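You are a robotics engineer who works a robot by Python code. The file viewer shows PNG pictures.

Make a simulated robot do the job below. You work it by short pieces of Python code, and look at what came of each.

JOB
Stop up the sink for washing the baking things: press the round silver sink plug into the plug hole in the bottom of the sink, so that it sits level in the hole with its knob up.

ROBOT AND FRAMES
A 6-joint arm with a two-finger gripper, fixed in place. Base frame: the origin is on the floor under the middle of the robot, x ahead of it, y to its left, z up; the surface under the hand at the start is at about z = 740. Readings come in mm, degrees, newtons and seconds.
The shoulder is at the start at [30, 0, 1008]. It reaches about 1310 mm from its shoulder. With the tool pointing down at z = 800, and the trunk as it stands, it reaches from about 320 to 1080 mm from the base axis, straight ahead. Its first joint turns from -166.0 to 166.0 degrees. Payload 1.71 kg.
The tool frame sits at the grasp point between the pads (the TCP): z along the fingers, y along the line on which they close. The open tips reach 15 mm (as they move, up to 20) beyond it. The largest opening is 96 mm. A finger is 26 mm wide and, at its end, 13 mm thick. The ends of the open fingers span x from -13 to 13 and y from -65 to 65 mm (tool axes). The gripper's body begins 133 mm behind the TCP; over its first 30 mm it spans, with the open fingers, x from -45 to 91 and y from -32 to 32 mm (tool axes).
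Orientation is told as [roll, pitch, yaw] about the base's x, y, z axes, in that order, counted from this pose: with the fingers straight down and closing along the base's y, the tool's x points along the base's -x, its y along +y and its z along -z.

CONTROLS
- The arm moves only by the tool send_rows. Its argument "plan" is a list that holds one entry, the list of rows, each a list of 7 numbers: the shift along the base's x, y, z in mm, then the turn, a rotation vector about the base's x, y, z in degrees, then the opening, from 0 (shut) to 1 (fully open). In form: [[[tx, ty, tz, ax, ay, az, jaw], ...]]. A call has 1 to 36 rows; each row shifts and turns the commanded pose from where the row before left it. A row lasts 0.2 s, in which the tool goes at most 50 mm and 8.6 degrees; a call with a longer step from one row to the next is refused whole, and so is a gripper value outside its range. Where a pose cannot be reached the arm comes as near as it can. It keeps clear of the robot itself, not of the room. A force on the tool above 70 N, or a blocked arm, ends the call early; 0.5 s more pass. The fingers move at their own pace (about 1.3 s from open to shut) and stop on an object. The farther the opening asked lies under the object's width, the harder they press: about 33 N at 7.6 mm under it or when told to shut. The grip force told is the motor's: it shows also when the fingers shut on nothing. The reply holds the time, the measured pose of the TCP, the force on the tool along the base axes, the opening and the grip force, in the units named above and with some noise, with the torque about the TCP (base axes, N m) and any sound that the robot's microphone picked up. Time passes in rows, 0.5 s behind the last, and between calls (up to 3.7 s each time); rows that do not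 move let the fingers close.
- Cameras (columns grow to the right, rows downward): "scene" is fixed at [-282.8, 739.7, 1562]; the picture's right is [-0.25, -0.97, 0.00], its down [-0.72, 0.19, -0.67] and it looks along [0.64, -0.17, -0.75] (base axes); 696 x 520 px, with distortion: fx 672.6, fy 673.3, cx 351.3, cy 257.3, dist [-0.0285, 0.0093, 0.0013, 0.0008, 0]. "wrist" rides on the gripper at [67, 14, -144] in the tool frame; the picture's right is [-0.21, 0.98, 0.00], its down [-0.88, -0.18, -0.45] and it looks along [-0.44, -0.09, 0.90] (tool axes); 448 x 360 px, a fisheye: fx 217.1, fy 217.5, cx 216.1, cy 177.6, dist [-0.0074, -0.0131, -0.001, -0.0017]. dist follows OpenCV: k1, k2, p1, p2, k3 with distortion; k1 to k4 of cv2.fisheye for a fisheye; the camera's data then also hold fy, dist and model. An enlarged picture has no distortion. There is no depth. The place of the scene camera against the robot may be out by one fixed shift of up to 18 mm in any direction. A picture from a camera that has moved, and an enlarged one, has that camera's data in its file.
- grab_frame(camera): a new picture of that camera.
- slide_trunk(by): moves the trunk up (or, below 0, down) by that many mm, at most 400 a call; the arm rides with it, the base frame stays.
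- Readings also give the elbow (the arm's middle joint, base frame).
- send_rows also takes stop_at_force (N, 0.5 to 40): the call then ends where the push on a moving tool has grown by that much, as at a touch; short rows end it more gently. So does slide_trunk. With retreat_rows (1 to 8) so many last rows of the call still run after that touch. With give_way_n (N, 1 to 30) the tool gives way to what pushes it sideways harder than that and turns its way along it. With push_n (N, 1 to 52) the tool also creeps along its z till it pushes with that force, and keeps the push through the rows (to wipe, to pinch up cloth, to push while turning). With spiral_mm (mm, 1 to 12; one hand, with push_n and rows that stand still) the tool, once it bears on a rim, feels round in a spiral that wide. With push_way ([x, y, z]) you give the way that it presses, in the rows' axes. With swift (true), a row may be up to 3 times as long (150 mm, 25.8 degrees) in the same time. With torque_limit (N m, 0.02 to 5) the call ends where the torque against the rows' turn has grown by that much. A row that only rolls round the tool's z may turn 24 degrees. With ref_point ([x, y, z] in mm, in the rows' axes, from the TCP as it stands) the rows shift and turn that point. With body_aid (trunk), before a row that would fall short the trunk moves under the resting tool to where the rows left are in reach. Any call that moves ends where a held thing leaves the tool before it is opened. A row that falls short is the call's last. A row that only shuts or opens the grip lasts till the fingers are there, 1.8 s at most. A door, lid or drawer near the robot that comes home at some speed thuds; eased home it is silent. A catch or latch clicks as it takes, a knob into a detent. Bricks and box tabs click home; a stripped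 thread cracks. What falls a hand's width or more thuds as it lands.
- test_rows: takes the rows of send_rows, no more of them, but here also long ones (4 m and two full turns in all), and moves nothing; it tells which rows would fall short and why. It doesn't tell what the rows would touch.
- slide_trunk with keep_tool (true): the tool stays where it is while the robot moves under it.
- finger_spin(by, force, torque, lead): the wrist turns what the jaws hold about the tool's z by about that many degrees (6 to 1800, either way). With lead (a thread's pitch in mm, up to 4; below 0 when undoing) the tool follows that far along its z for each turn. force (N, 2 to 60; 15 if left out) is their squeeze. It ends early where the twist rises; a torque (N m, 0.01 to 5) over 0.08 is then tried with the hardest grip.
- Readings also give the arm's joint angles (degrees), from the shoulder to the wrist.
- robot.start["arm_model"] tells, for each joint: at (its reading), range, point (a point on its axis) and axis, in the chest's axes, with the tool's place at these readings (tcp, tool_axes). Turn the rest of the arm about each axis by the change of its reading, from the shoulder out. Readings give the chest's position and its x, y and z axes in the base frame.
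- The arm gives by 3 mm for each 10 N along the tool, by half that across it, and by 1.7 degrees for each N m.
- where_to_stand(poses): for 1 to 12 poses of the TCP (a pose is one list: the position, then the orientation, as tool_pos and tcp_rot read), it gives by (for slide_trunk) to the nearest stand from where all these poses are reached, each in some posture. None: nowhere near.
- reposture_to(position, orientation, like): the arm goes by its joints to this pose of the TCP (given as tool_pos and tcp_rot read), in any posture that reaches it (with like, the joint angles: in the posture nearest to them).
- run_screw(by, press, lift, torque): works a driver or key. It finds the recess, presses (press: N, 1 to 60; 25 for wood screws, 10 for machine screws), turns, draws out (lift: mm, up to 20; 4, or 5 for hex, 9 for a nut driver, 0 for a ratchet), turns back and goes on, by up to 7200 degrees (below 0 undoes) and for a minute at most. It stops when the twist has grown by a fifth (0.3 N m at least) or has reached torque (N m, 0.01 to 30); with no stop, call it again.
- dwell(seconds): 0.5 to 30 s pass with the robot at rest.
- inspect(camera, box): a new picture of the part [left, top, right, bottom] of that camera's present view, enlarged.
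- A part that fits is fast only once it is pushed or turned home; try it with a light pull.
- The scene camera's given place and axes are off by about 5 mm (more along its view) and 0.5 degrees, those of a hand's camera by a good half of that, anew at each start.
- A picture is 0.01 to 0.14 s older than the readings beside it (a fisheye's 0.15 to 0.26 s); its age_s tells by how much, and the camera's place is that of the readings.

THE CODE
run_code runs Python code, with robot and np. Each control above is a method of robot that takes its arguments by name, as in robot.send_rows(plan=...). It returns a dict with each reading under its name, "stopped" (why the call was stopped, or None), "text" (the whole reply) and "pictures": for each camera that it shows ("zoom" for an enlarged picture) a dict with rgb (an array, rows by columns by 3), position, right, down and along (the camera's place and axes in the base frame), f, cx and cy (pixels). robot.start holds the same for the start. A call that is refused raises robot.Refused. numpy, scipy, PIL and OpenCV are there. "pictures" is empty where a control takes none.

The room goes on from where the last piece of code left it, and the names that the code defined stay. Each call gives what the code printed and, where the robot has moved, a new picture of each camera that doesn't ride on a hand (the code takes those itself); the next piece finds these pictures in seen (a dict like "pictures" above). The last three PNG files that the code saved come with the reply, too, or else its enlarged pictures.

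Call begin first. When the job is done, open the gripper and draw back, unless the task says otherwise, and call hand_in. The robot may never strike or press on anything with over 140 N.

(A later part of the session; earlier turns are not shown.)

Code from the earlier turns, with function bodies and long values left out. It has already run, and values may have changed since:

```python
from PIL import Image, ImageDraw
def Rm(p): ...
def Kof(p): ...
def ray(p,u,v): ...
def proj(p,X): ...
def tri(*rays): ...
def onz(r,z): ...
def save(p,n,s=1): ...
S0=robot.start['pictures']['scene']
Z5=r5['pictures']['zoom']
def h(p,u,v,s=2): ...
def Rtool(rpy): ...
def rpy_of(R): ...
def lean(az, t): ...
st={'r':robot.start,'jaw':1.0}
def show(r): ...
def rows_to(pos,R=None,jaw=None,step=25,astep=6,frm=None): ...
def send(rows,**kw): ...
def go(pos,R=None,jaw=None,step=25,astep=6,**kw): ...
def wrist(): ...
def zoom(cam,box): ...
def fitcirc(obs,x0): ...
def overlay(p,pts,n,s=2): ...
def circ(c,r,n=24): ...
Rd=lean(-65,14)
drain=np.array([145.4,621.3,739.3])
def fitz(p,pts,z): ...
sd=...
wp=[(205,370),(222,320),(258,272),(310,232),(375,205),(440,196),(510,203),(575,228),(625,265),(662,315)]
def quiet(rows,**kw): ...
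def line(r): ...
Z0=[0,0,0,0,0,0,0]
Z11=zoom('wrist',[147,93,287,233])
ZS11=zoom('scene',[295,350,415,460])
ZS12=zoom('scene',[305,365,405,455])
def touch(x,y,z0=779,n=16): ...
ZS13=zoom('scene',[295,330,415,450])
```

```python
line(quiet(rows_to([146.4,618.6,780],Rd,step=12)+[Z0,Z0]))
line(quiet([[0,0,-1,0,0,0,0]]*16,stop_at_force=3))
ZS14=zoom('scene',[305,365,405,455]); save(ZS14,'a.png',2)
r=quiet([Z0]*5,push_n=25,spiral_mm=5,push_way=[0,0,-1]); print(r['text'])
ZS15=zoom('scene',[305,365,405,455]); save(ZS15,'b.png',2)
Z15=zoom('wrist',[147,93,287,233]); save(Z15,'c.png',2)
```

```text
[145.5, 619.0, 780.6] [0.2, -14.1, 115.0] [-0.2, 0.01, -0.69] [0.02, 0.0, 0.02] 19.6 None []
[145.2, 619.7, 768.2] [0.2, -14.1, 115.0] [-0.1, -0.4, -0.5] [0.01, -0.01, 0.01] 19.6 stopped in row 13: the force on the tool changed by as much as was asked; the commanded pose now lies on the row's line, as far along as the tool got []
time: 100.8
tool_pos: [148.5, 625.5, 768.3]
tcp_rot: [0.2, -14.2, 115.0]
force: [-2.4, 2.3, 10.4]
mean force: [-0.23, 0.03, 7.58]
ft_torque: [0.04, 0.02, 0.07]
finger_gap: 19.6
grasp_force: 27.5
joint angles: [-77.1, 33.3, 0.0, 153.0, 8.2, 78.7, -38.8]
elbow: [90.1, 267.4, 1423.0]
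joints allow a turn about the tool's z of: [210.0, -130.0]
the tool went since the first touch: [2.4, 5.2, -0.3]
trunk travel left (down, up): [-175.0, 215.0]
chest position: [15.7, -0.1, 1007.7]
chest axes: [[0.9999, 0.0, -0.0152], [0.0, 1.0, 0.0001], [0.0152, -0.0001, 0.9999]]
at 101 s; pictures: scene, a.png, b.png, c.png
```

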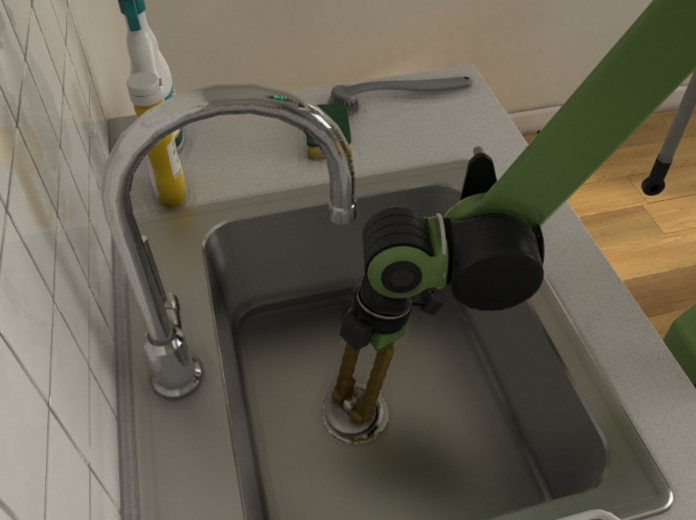

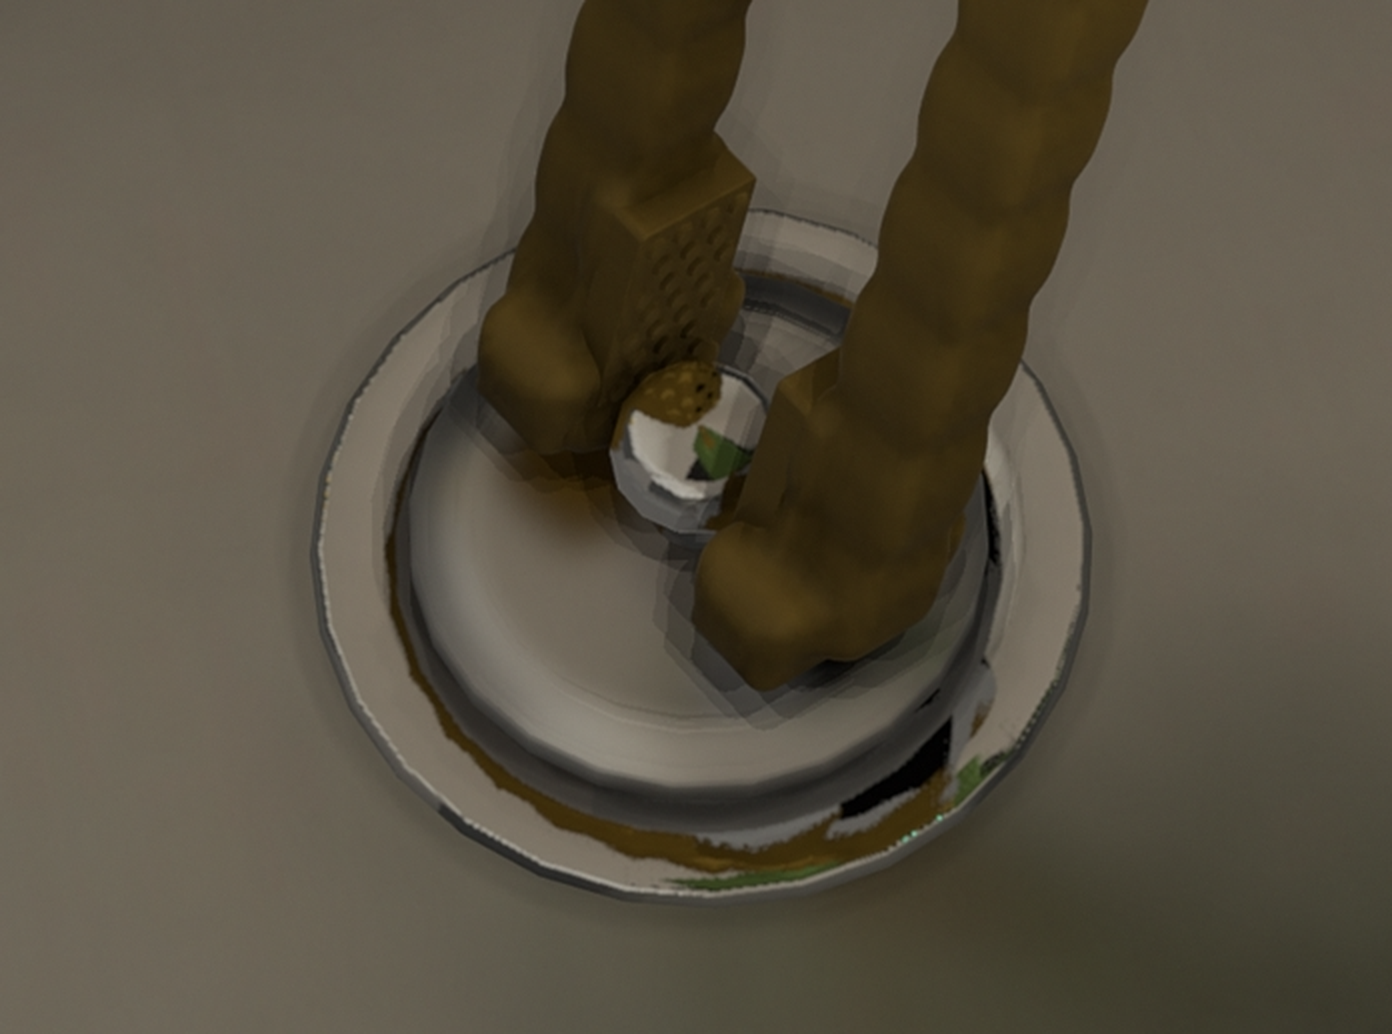

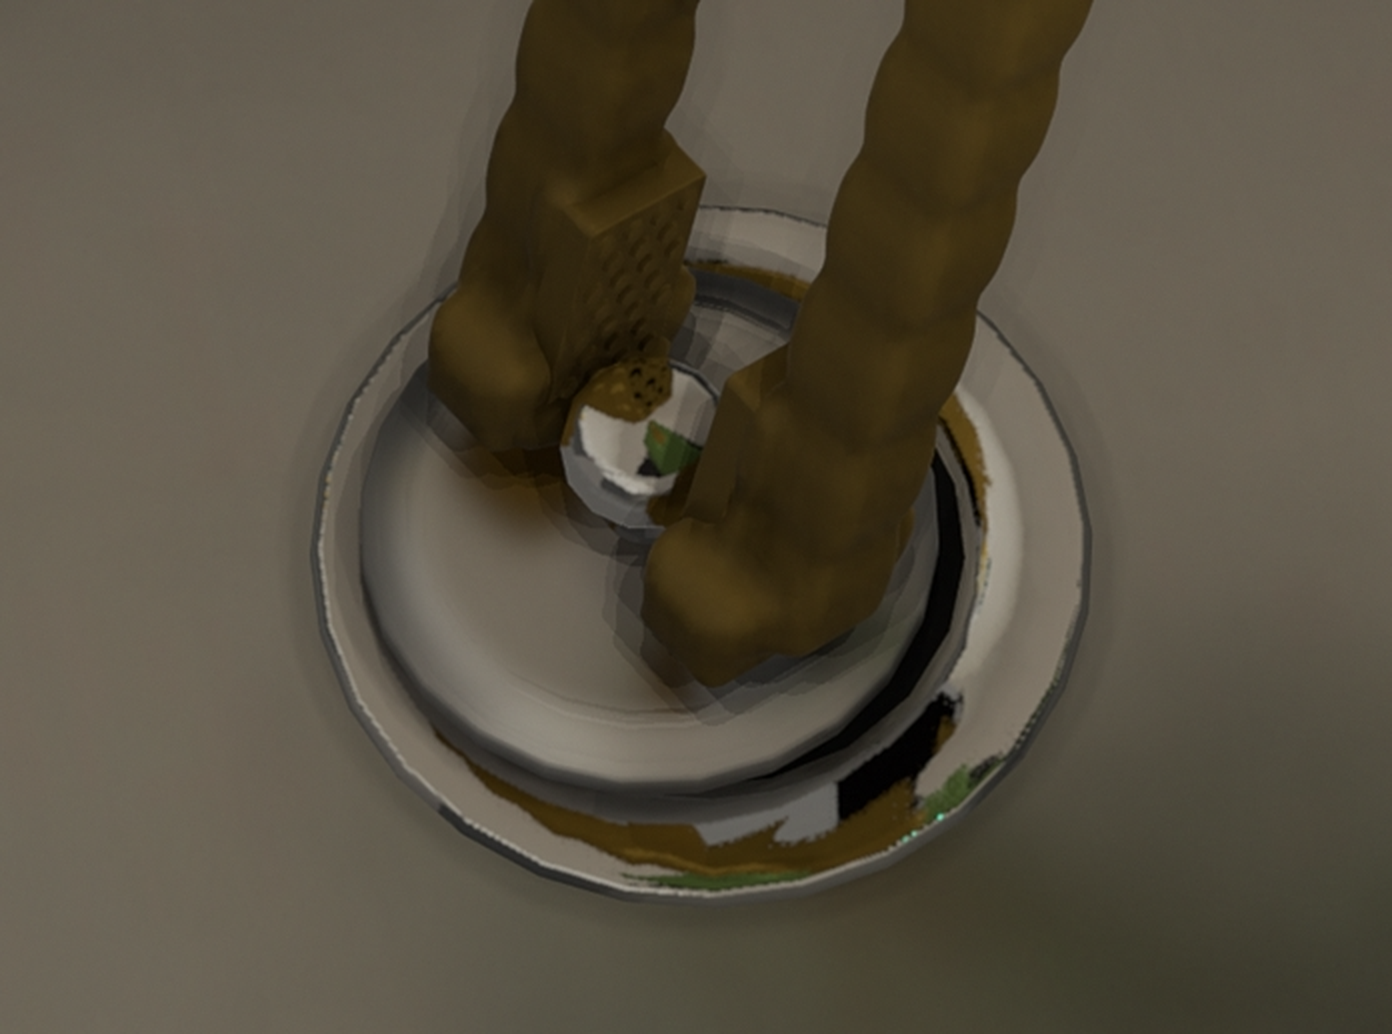

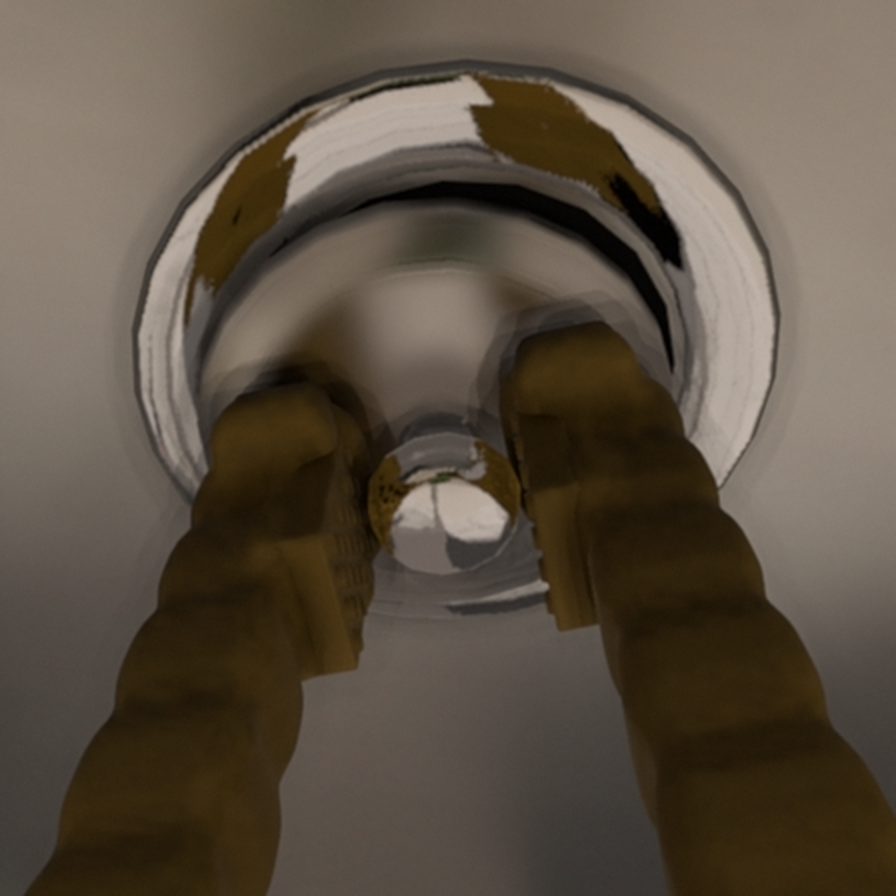

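```python
line(quiet([[0,0,3,0,0,0,0]]*3+[Z0,Z0]))
line(quiet(rows_to([146.4,618.6,774],Rd,step=3)+[Z0,Z0]))
line(quiet([[0,0,-1,0,0,0,0]]*10,stop_at_force=3))
line(quiet([Z0]*3))
ZS16=zoom('scene',[295,350,415,460]); save(ZS16,'a.png',2)
Z16=zoom('wrist',[147,93,287,233]); save(Z16,'b.png',2)
```

```text
[149.7, 625.0, 773.6] [0.2, -14.2, 114.9] [-0.23, 0.25, -0.06] [0.0, 0.0, 0.01] 19.6 None []
[146.8, 617.3, 776.3] [-0.2, -13.9, 115.0] [0.18, -0.57, -0.64] [-0.05, -0.02, 0.02] 19.6 None []
[146.8, 616.7, 768.4] [-0.2, -13.9, 115.0] [-0.8, 0.4, -0.5] [0.03, -0.02, -0.01] 19.6 stopped in row 9: the force on the tool changed by as much as was asked; the commanded pose now lies on the row's line, as far along as the tool got []
[146.8, 616.7, 768.4] [-0.2, -13.9, 115.0] [0.25, 0.07, -0.43] [-0.02, 0.0, 0.01] 19.6 None []
at 106 s; pictures: scene, a.png, b.png
```

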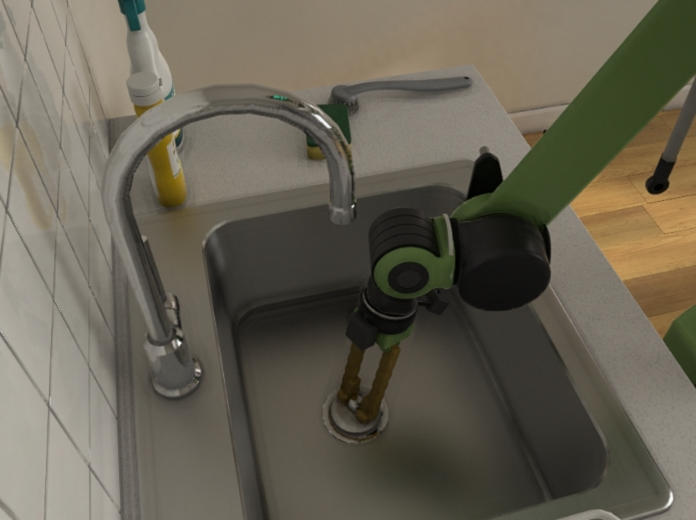

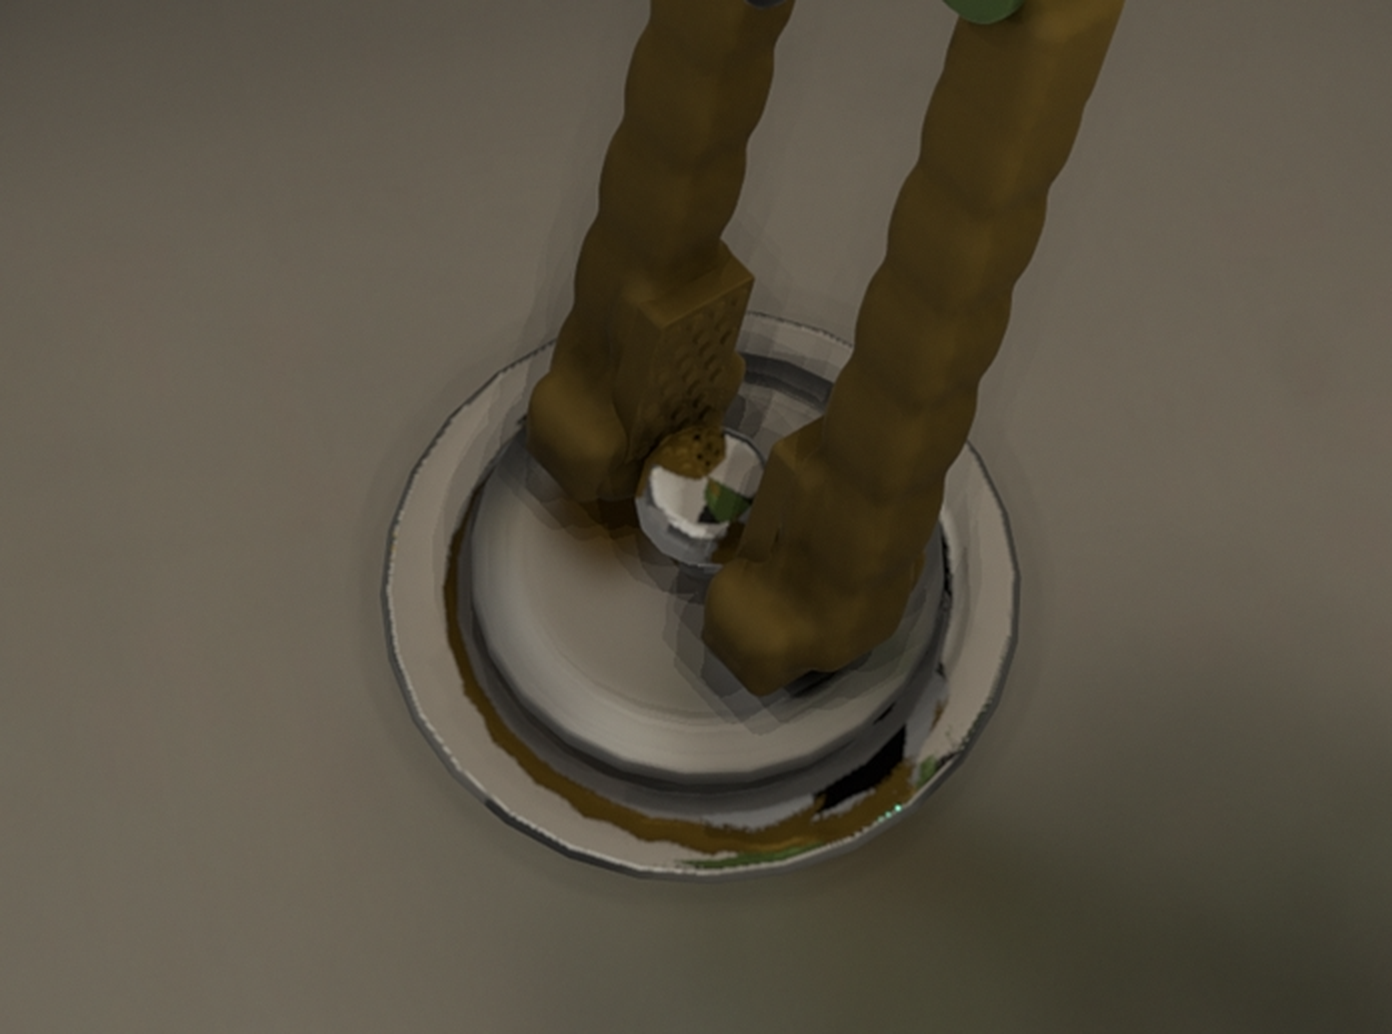

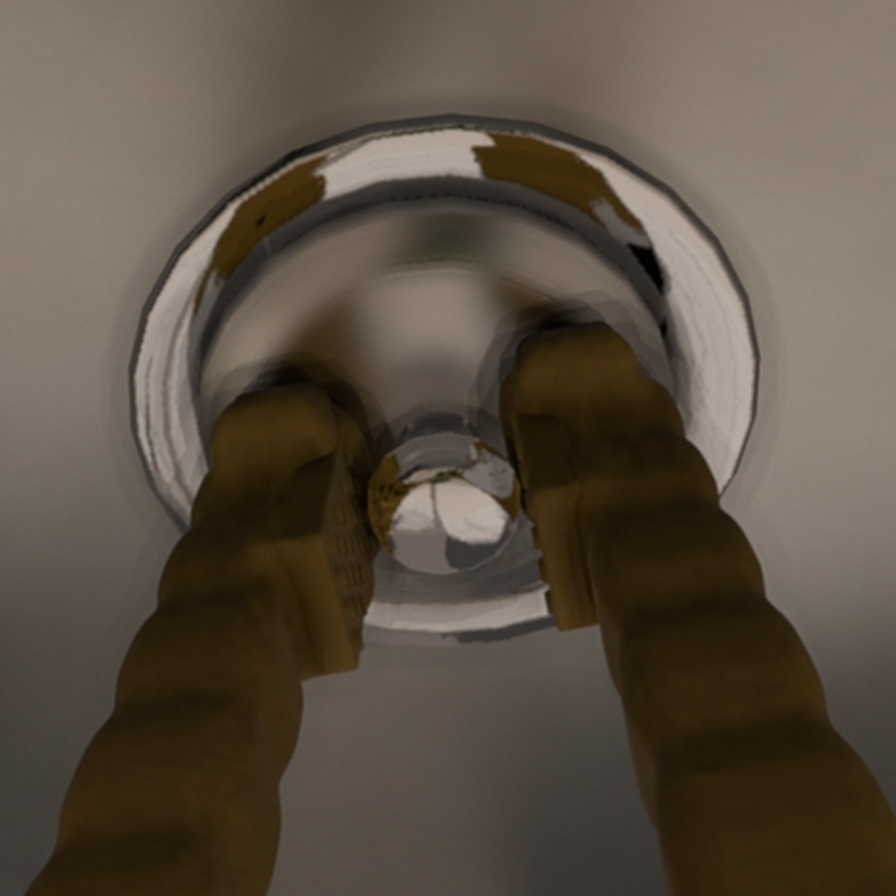

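```python
wd=[(129,390),(143,308),(176,245),(230,194),(292,152),(370,125),(455,114),(532,120),(610,147),(677,192),(725,250),(752,305),(761,360),(750,440),(722,498),(138,455),(162,505),(530,630),(455,641)]
print(fitz(Z16,wd,739.3),[fitz(Z16,wp,z) for z in (743,744.4)])
sp=[(471,570),(484,495),(486,645),(541,720),(616,765),(696,781),(771,775),(851,740),(911,683),(944,605)]
print(fitz(ZS16,sd,748),[fitz(ZS16,sp,748+dz) for dz in (3.5,5)])
line(quiet([[0,0,1,0,0,0,0],[-0.7,0.9,0,0,0,0,0],Z0,Z0]))
line(quiet([[0,0,-1,0,0,0,0]]*6+[Z0]*3))
for i in range(6):
    r=quiet([[0,0,-1.5,0,0,0,0],Z0,Z0,Z0]); line(r)
    if r.get('mean force',r['force'])[2]>30: break
r=robot.dwell(seconds=2); print(r['text'])
ZS17=zoom('scene',[295,350,415,460]); save(ZS17,'a.png',2)
Z17=zoom('wrist',[147,93,287,233]); save(Z17,'b.png',2)
```

```text
(array([145.3, 622.3,  45.7]), 0.4) [(array([146.9, 620. ,  33.9]), 0.1), (array([147.2, 619.1,  33.6]), 0.1)]
(array([148.1, 620.4,  45.9]), 1.5) [(array([148.8, 619.1,  34.1]), 0.1), (array([148. , 619.3,  34.1]), 0.1)]
[145.5, 617.1, 768.5] [-0.2, -13.9, 115.0] [0.06, 0.14, -0.62] [-0.03, 0.01, 0.02] 19.6 None []
[146.3, 619.1, 766.9] [-0.1, -14.1, 114.9] [0.36, 1.63, 14.24] [0.04, 0.11, 0.0] 19.6 None []
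[146.3, 619.0, 766.9] [-0.1, -14.2, 114.9] [-0.39, 2.46, 19.47] [0.11, 0.1, 0.0] 19.6 None []
[146.3, 618.8, 766.8] [-0.1, -14.2, 115.0] [-0.17, 2.98, 23.14] [0.12, 0.07, 0.0] 19.6 None []
[146.3, 618.6, 766.8] [-0.1, -14.2, 115.1] [0.02, 3.21, 25.62] [0.17, 0.12, -0.04] 19.6 None []
[146.5, 617.8, 768.5] [-0.1, -14.3, 115.1] [-0.53, 3.99, 29.15] [0.21, 0.11, -0.02] 19.6 None []
[146.6, 617.5, 768.3] [-0.3, -14.5, 115.0] [-0.19, 5.16, 35.06] [0.22, 0.07, -0.01] 19.6 None []
time: 115.3
tool_pos: [144.9, 616.2, 768.2]
tcp_rot: [-0.3, -14.5, 115.0]
force: [-0.7, 2.6, 34.8]
mean force: [-0.45, 3.76, 34.65]
ft_torque: [0.24, 0.09, -0.02]
finger_gap: 19.6
grasp_force: 27.6
joint angles: [-77.3, 32.9, 0.0, 153.8, 8.0, 78.4, -38.6]
elbow: [89.8, 261.7, 1428.2]
trunk travel left (down, up): [-175.0, 215.0]
chest position: [16.0, -1.4, 1008.0]
chest axes: [[0.9999, 0.0, -0.0152], [0.0, 1.0, 0.001], [0.0152, -0.001, 0.9999]]
at 115 s; pictures: scene, a.png, b.png
```

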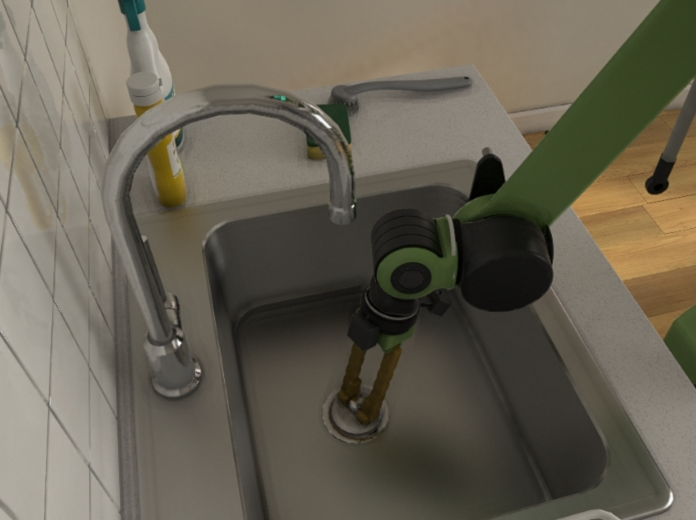

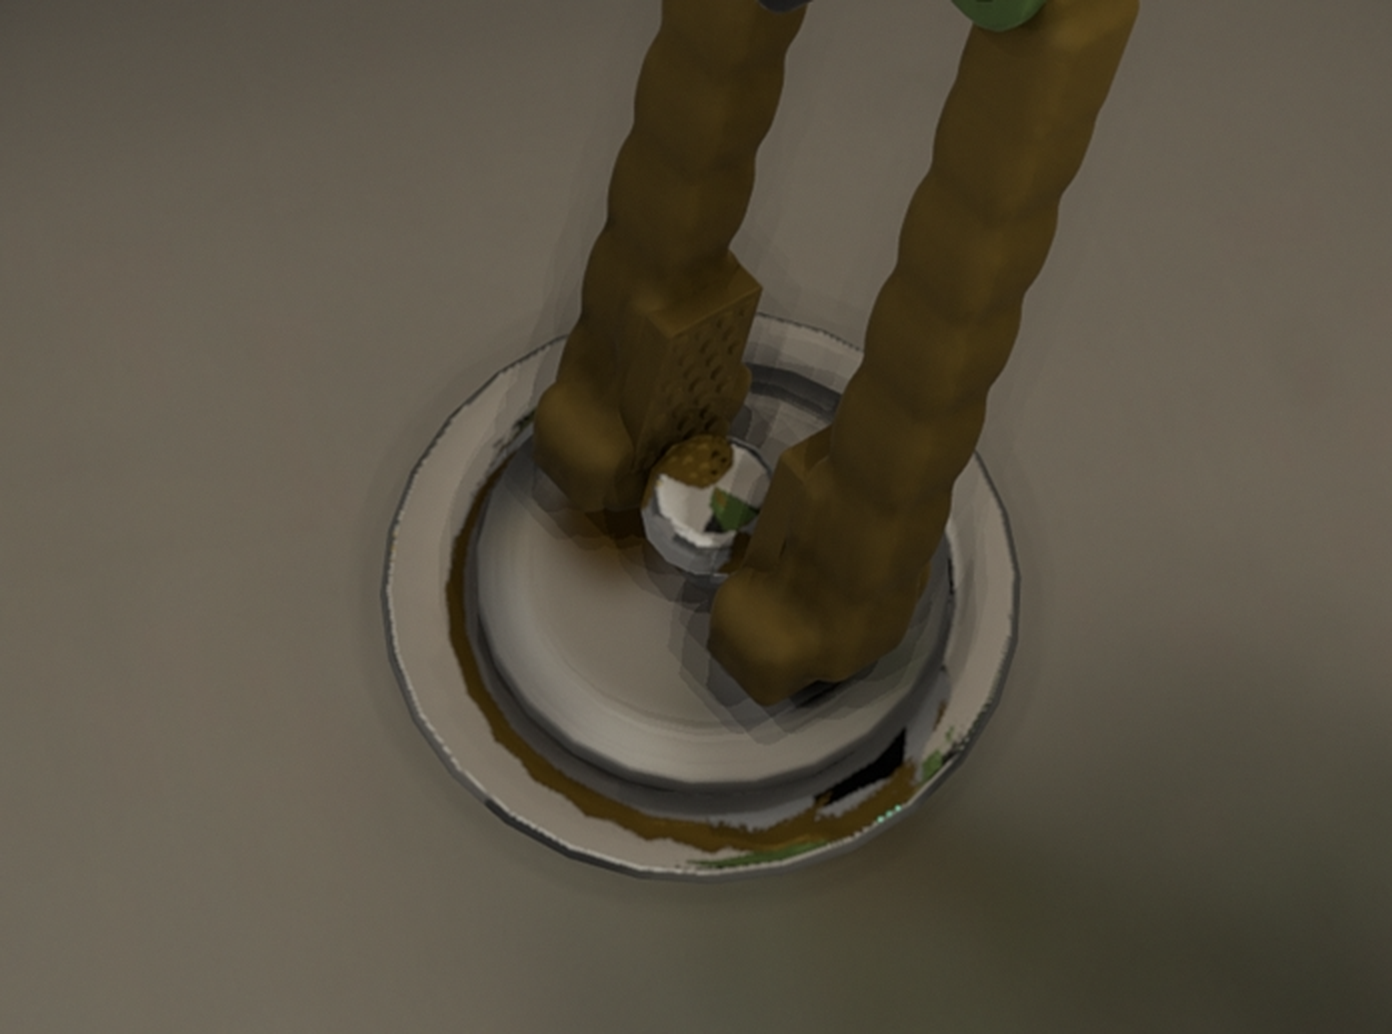

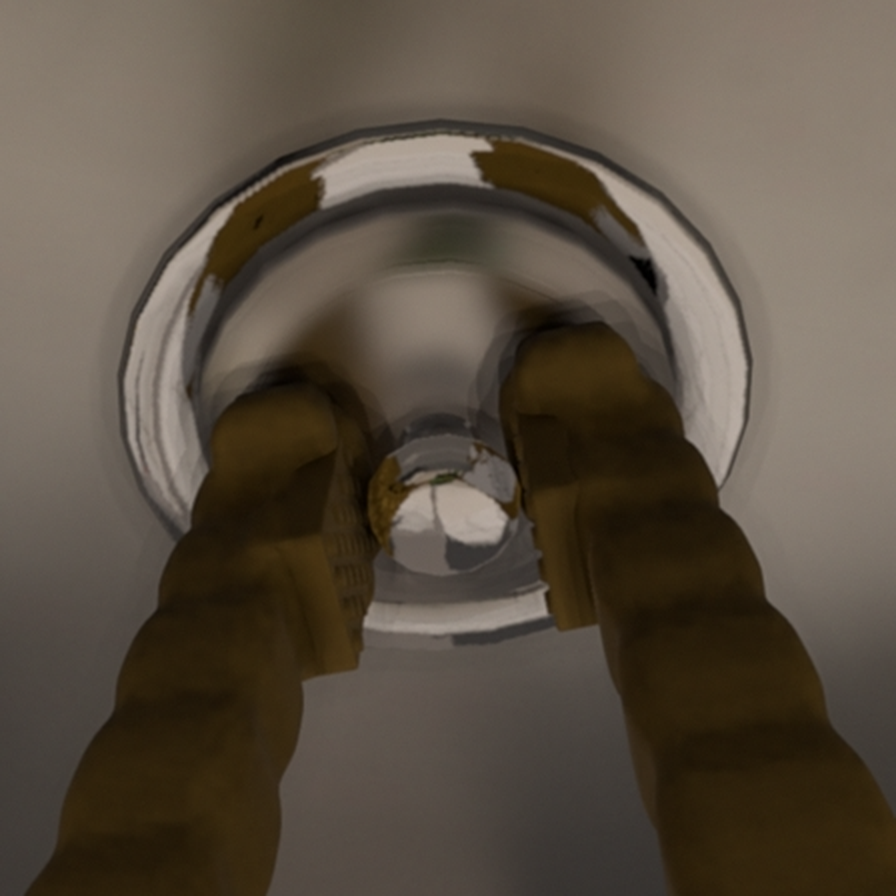

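```python
line(quiet([[0,0,2,0,0,0,0]]*8+[Z0]*2))
line(quiet([[0.3,2.6,0,0,0,0,0],Z0,Z0]))
line(quiet([[0,0,-1,0,0,0,0]]*10,stop_at_force=3))
line(quiet([[0,0.1,-1,0,0,0,0]]*8+[Z0]*5))
ZS18=zoom('scene',[295,350,415,460]); save(ZS18,'a.png',2)
Z18=zoom('wrist',[147,93,287,233]); save(Z18,'b.png',2)
```

```text
[146.4, 618.3, 772.6] [-0.2, -13.9, 115.0] [-0.37, 0.18, -0.39] [-0.02, -0.02, 0.0] 19.6 None []
[146.8, 621.7, 772.1] [-0.2, -13.9, 115.0] [-0.13, 0.54, -0.4] [0.01, 0.0, -0.02] 19.6 None []
[145.1, 620.7, 768.9] [-0.2, -13.9, 115.0] [-1.4, -0.2, 0.6] [0.0, 0.01, 0.0] 19.6 stopped in row 6: the force on the tool changed by as much as was asked; the commanded pose now lies on the row's line, as far along as the tool got []
[146.5, 619.7, 767.6] [-0.2, -14.2, 115.1] [-0.53, 2.4, 23.12] [0.09, 0.04, 0.02] 19.6 None []
at 123 s; pictures: scene, a.png, b.png
```

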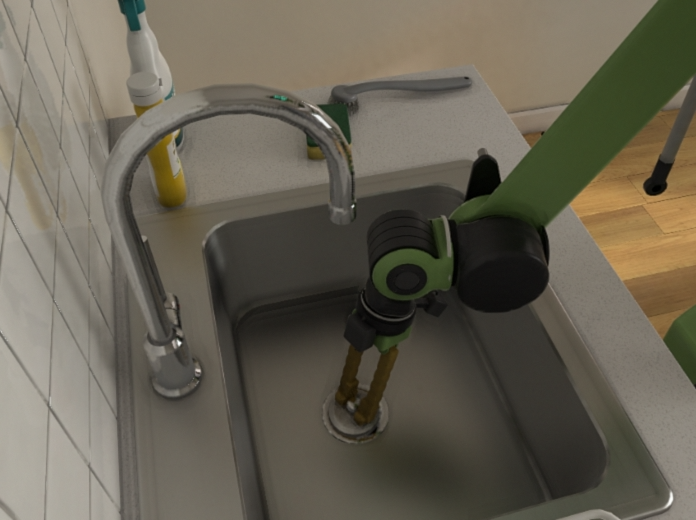

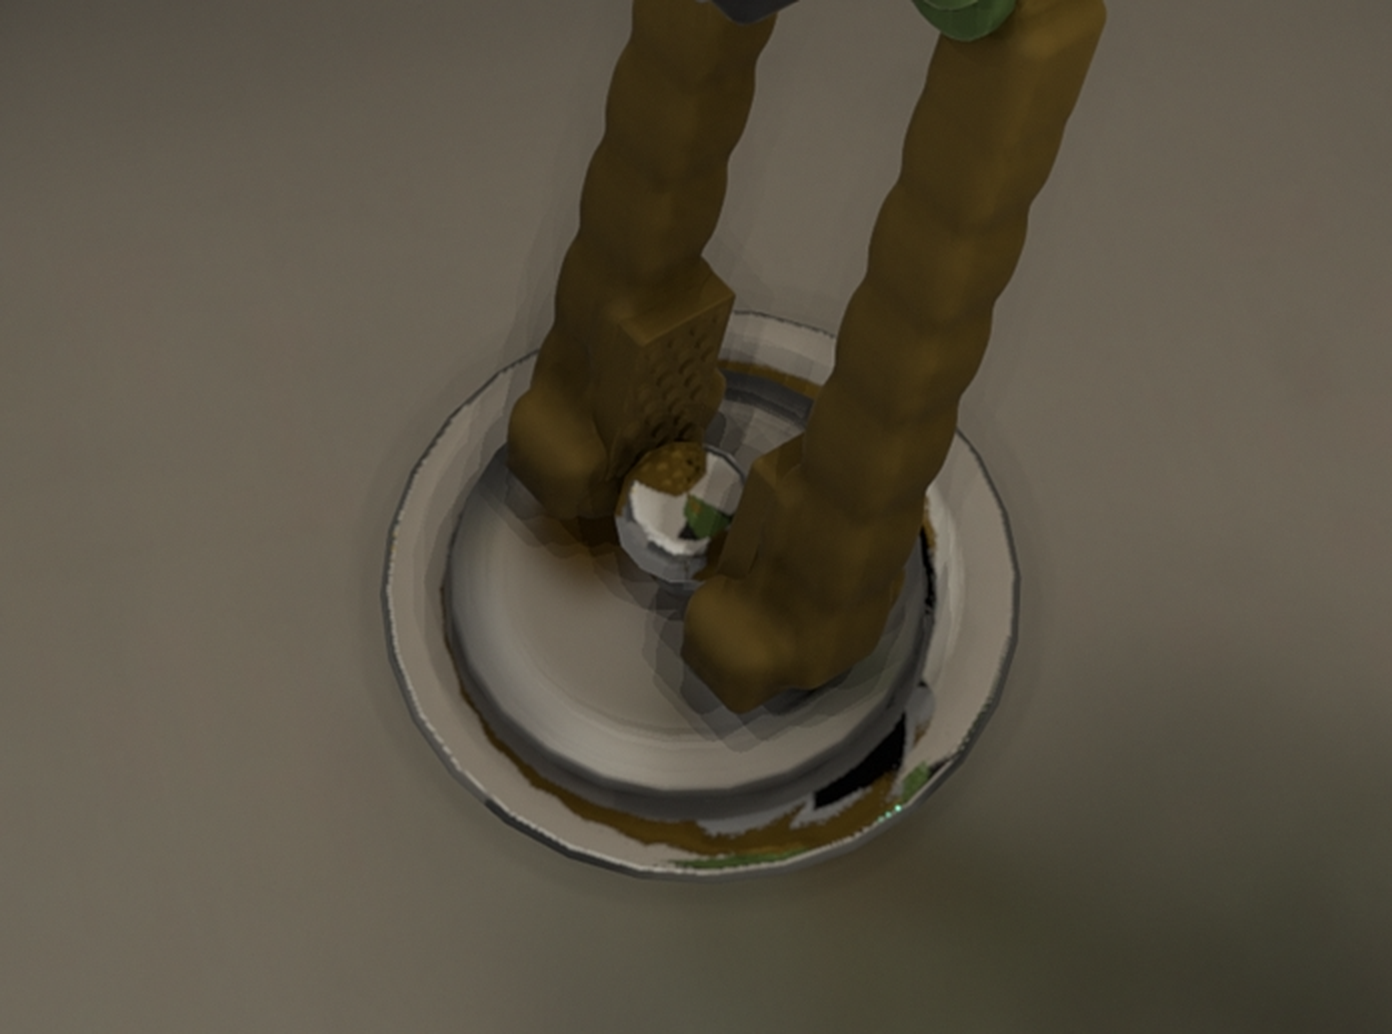

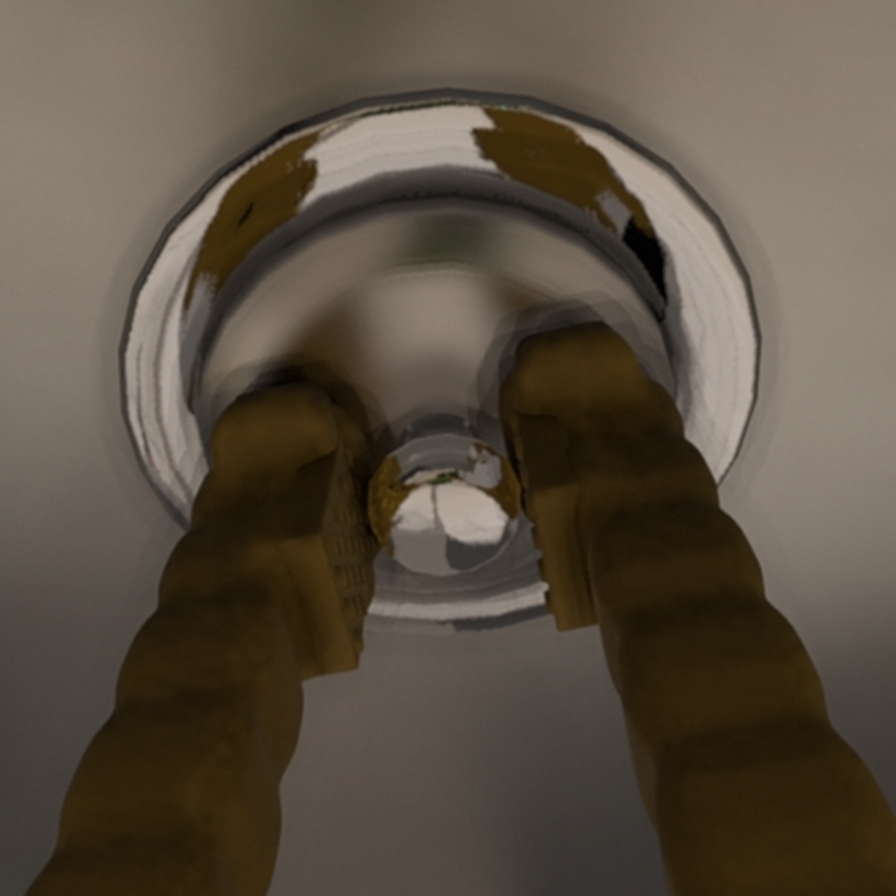

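```python
line(quiet([[0,-0.1,1,0,0,0,0]]*8+[[0,0,2,0,0,0,0]]+[Z0]*2))
line(quiet([[0.6,-1.6,0,0,0,0,0],Z0,Z0]))
line(quiet([[0,0,-1,0,0,0,0]]*2+[[0,0.1,-1,0,0,0,0]]*8+[Z0]*6))
ZS19=zoom('scene',[295,350,415,460]); save(ZS19,'a.png',2)
Z19=zoom('wrist',[147,93,287,233]); save(Z19,'b.png',2)
```

```text
[146.6, 621.2, 770.2] [-0.2, -13.9, 115.0] [0.05, 0.27, -0.52] [0.0, 0.0, -0.04] 19.6 None []
[145.2, 618.2, 770.1] [-0.2, -13.9, 115.0] [0.28, -0.46, -0.57] [-0.03, -0.02, 0.01] 19.6 None []
[146.2, 619.7, 767.6] [0.0, -14.2, 115.0] [-0.56, -0.05, 22.43] [0.04, 0.05, -0.03] 19.6 None []
at 129 s; pictures: scene, a.png, b.png
```

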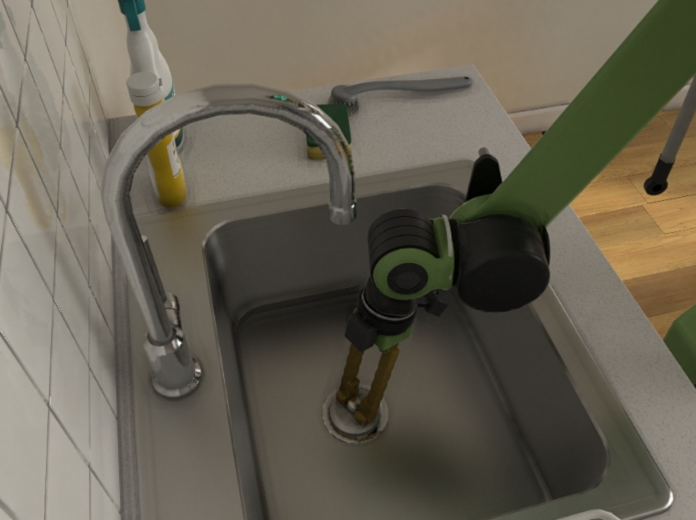

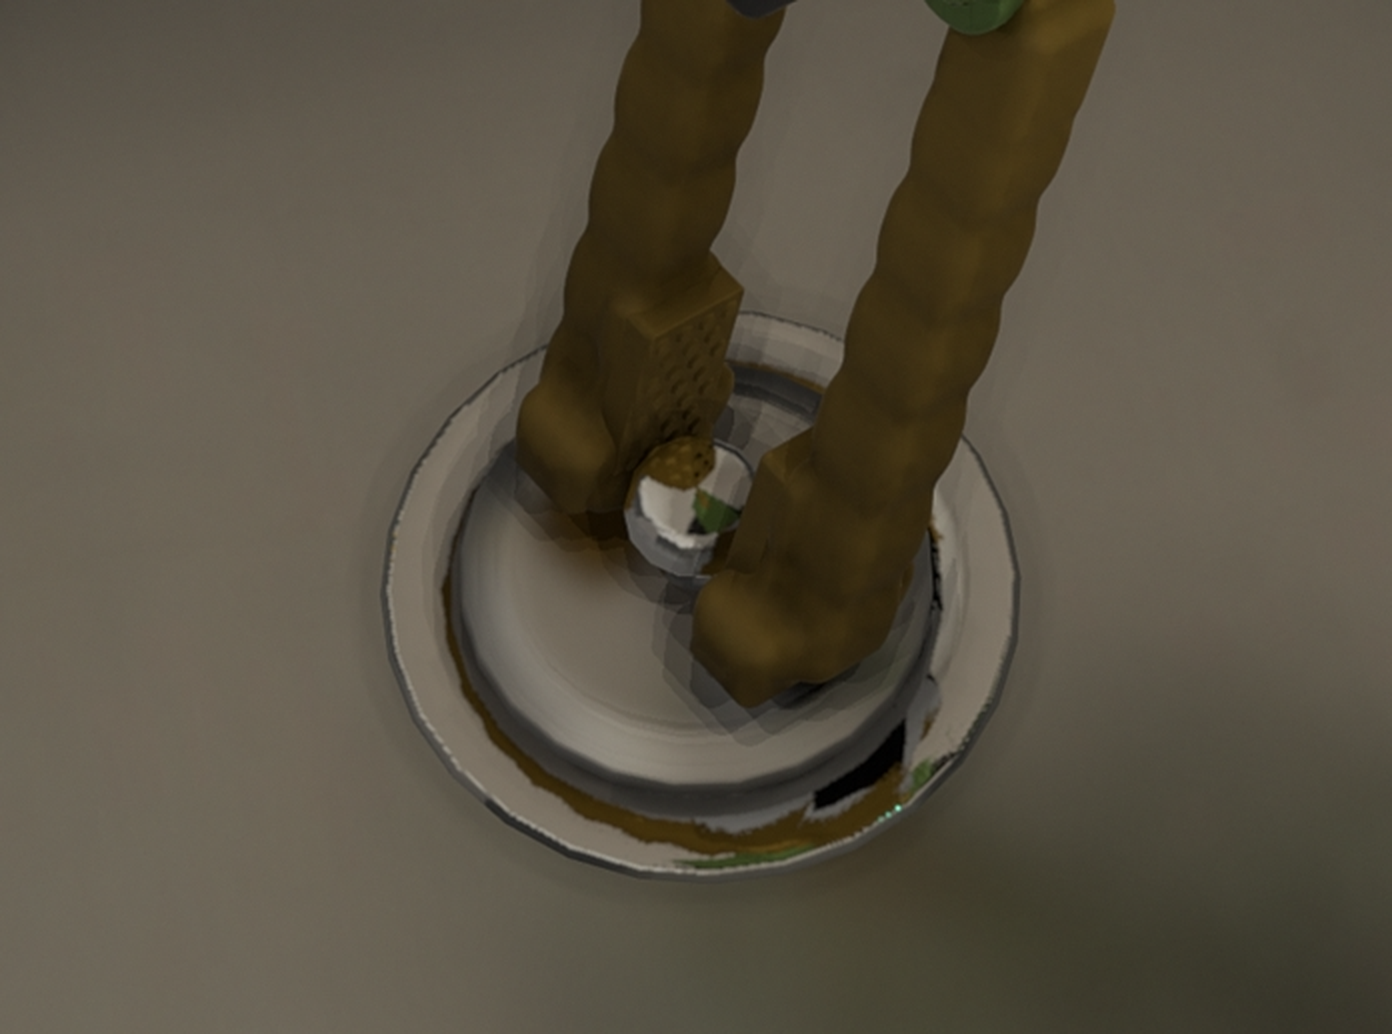

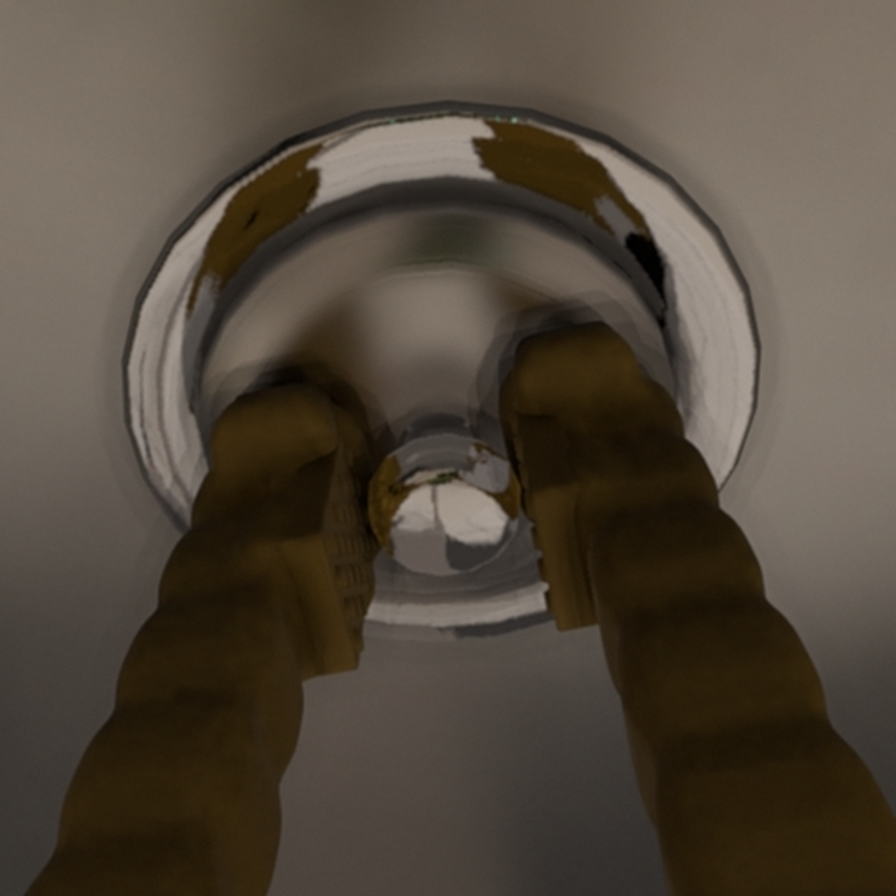

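```python
line(quiet([[0,-0.1,1,0,0,0,0]]*7+[Z0]*3))
line(quiet([[0,0,0,0,0,0,j] for j in (0.15,0.2,0.25,0.3,0.36,0.42,0.42)]))
u=-Rd[:,2]
line(quiet([[*(u*5),0,0,0,0.42]]*7))
line(quiet([[0,-3,0,0,0,0,1.0]]*4+[[0,0,0,0,0,0,1.0]]*2))
st['r']=robot.dwell(seconds=1)
W20=wrist(); u_,v_=proj(W20,drain)[0]
Z20=zoom('wrist',[u_-55,v_-55,u_+55,v_+55]); save(Z20,'a.png',2)
go([230,560,850],Rd,step=15)
ZS20=zoom('scene',[295,355,415,465]); save(ZS20,'b.png',2)
```

```text
[146.2, 619.7, 767.8] [0.0, -14.1, 115.0] [0.3, -0.2, 3.63] [0.05, 0.0, 0.01] 19.6 None []
[146.3, 620.0, 767.7] [0.2, -14.1, 115.0] [-0.16, 0.06, 0.71] [-0.02, -0.01, 0.0] 40.4 None []
[151.4, 611.7, 802.4] [0.2, -14.1, 114.9] [-0.3, 0.0, 0.9] [0.0, 0.0, -0.02] 40.4 None []
[151.5, 600.0, 799.8] [0.0, -14.0, 115.1] [0.43, -0.05, 0.38] [0.01, 0.03, 0.02] 95.7 None []
{'stopped': None, 'time': 140.3, 'tool_pos': [229.0, 558.9, 851.5], 'tcp_rot': [0.1, -14.1, 115.1], 'force': [0.0, 0.3, 0.5], 'ft_torque': [0.04, 0.01, 0.0], 'finger_gap': 95.7, 'grasp_force': 0.0, 'joint angles': [-67.5, 20.8, 0.0, 144.5, 9.7, 80.2, -48.4], 'elbow': [98.0, 160.3, 1473.4]}
at 140 s; pictures: scene, a.png, b.png
```

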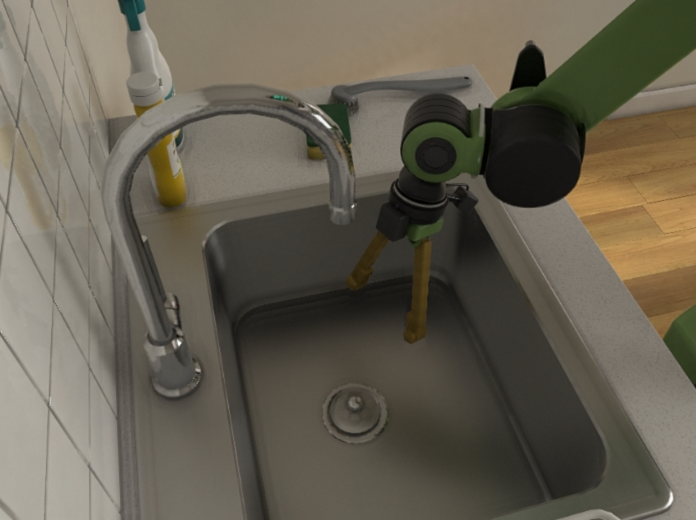

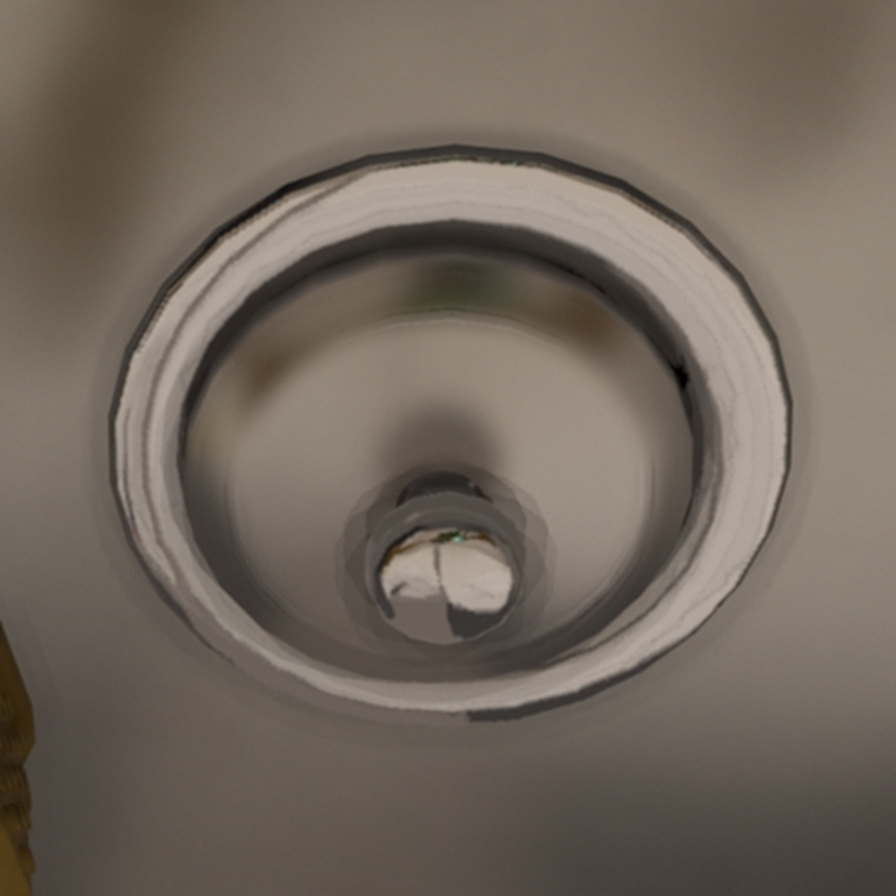

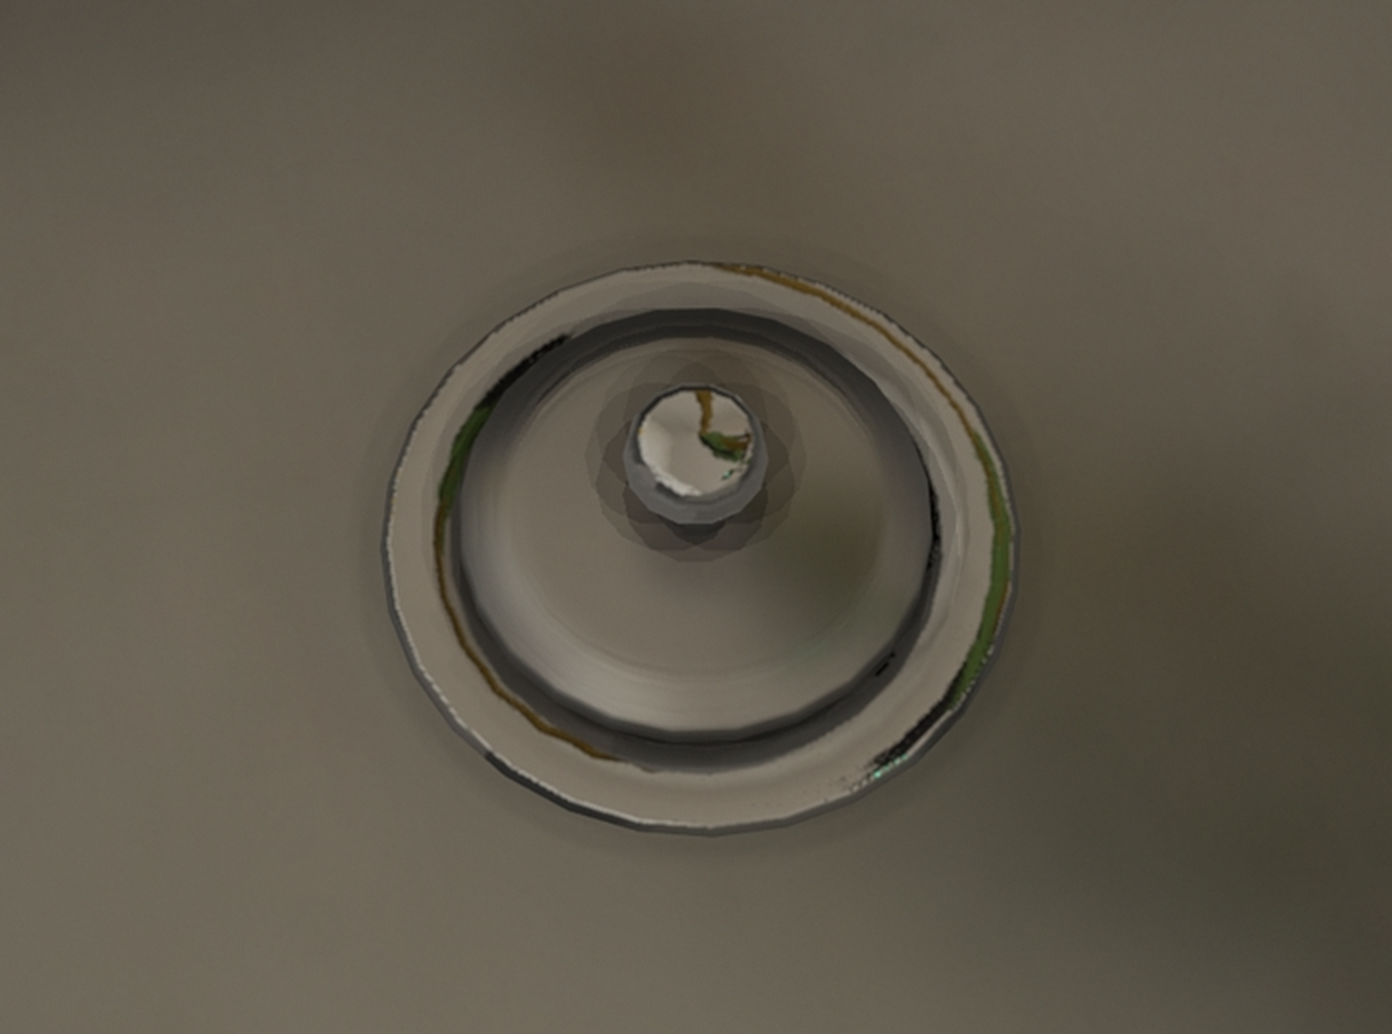

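```python
go([260,500,1000],Rd,step=20)
go([260,460,1125],lean(-65,0),step=20)
st['r']=robot.dwell(seconds=2)
S1=robot.grab_frame(camera='scene')['pictures']['scene']
Image.fromarray(np.hstack([S0['rgb'],S1['rgb']])).save('a.png')
ZS21=zoom('scene',[295,355,415,465]); save(ZS21,'b.png')
Zl=zoom('scene',[70,60,390,410]); Image.fromarray(np.hstack([Z5['rgb'],Zl['rgb']])).save('c.png')
```

```text
{'stopped': None, 'time': 142.5, 'tool_pos': [260.4, 501.8, 997.8], 'tcp_rot': [0.0, -14.0, 115.1], 'force': [-0.6, -0.3, -0.6], 'ft_torque': [0.01, 0.01, 0.01], 'finger_gap': 95.7, 'grasp_force': 0.0, 'joint angles': [-62.1, 2.6, 0.0, 124.2, 10.5, 81.1, -53.9], 'elbow': [40.4, 19.4, 1510.6]}
{'stopped': None, 'time': 144.4, 'tool_pos': [259.5, 459.8, 1126.4], 'tcp_rot': [-0.1, 0.0, 115.1], 'force': [0.3, -0.1, -1.2], 'ft_torque': [-0.01, -0.06, 0.0], 'finger_gap': 95.7, 'grasp_force': 0.1, 'joint angles': [-65.5, -4.6, 0.0, 105.5, -0.9, 89.6, -49.5], 'elbow': [11.8, -36.5, 1505.8]}
at 146 s; pictures: scene, a.png, b.png, c.png
```

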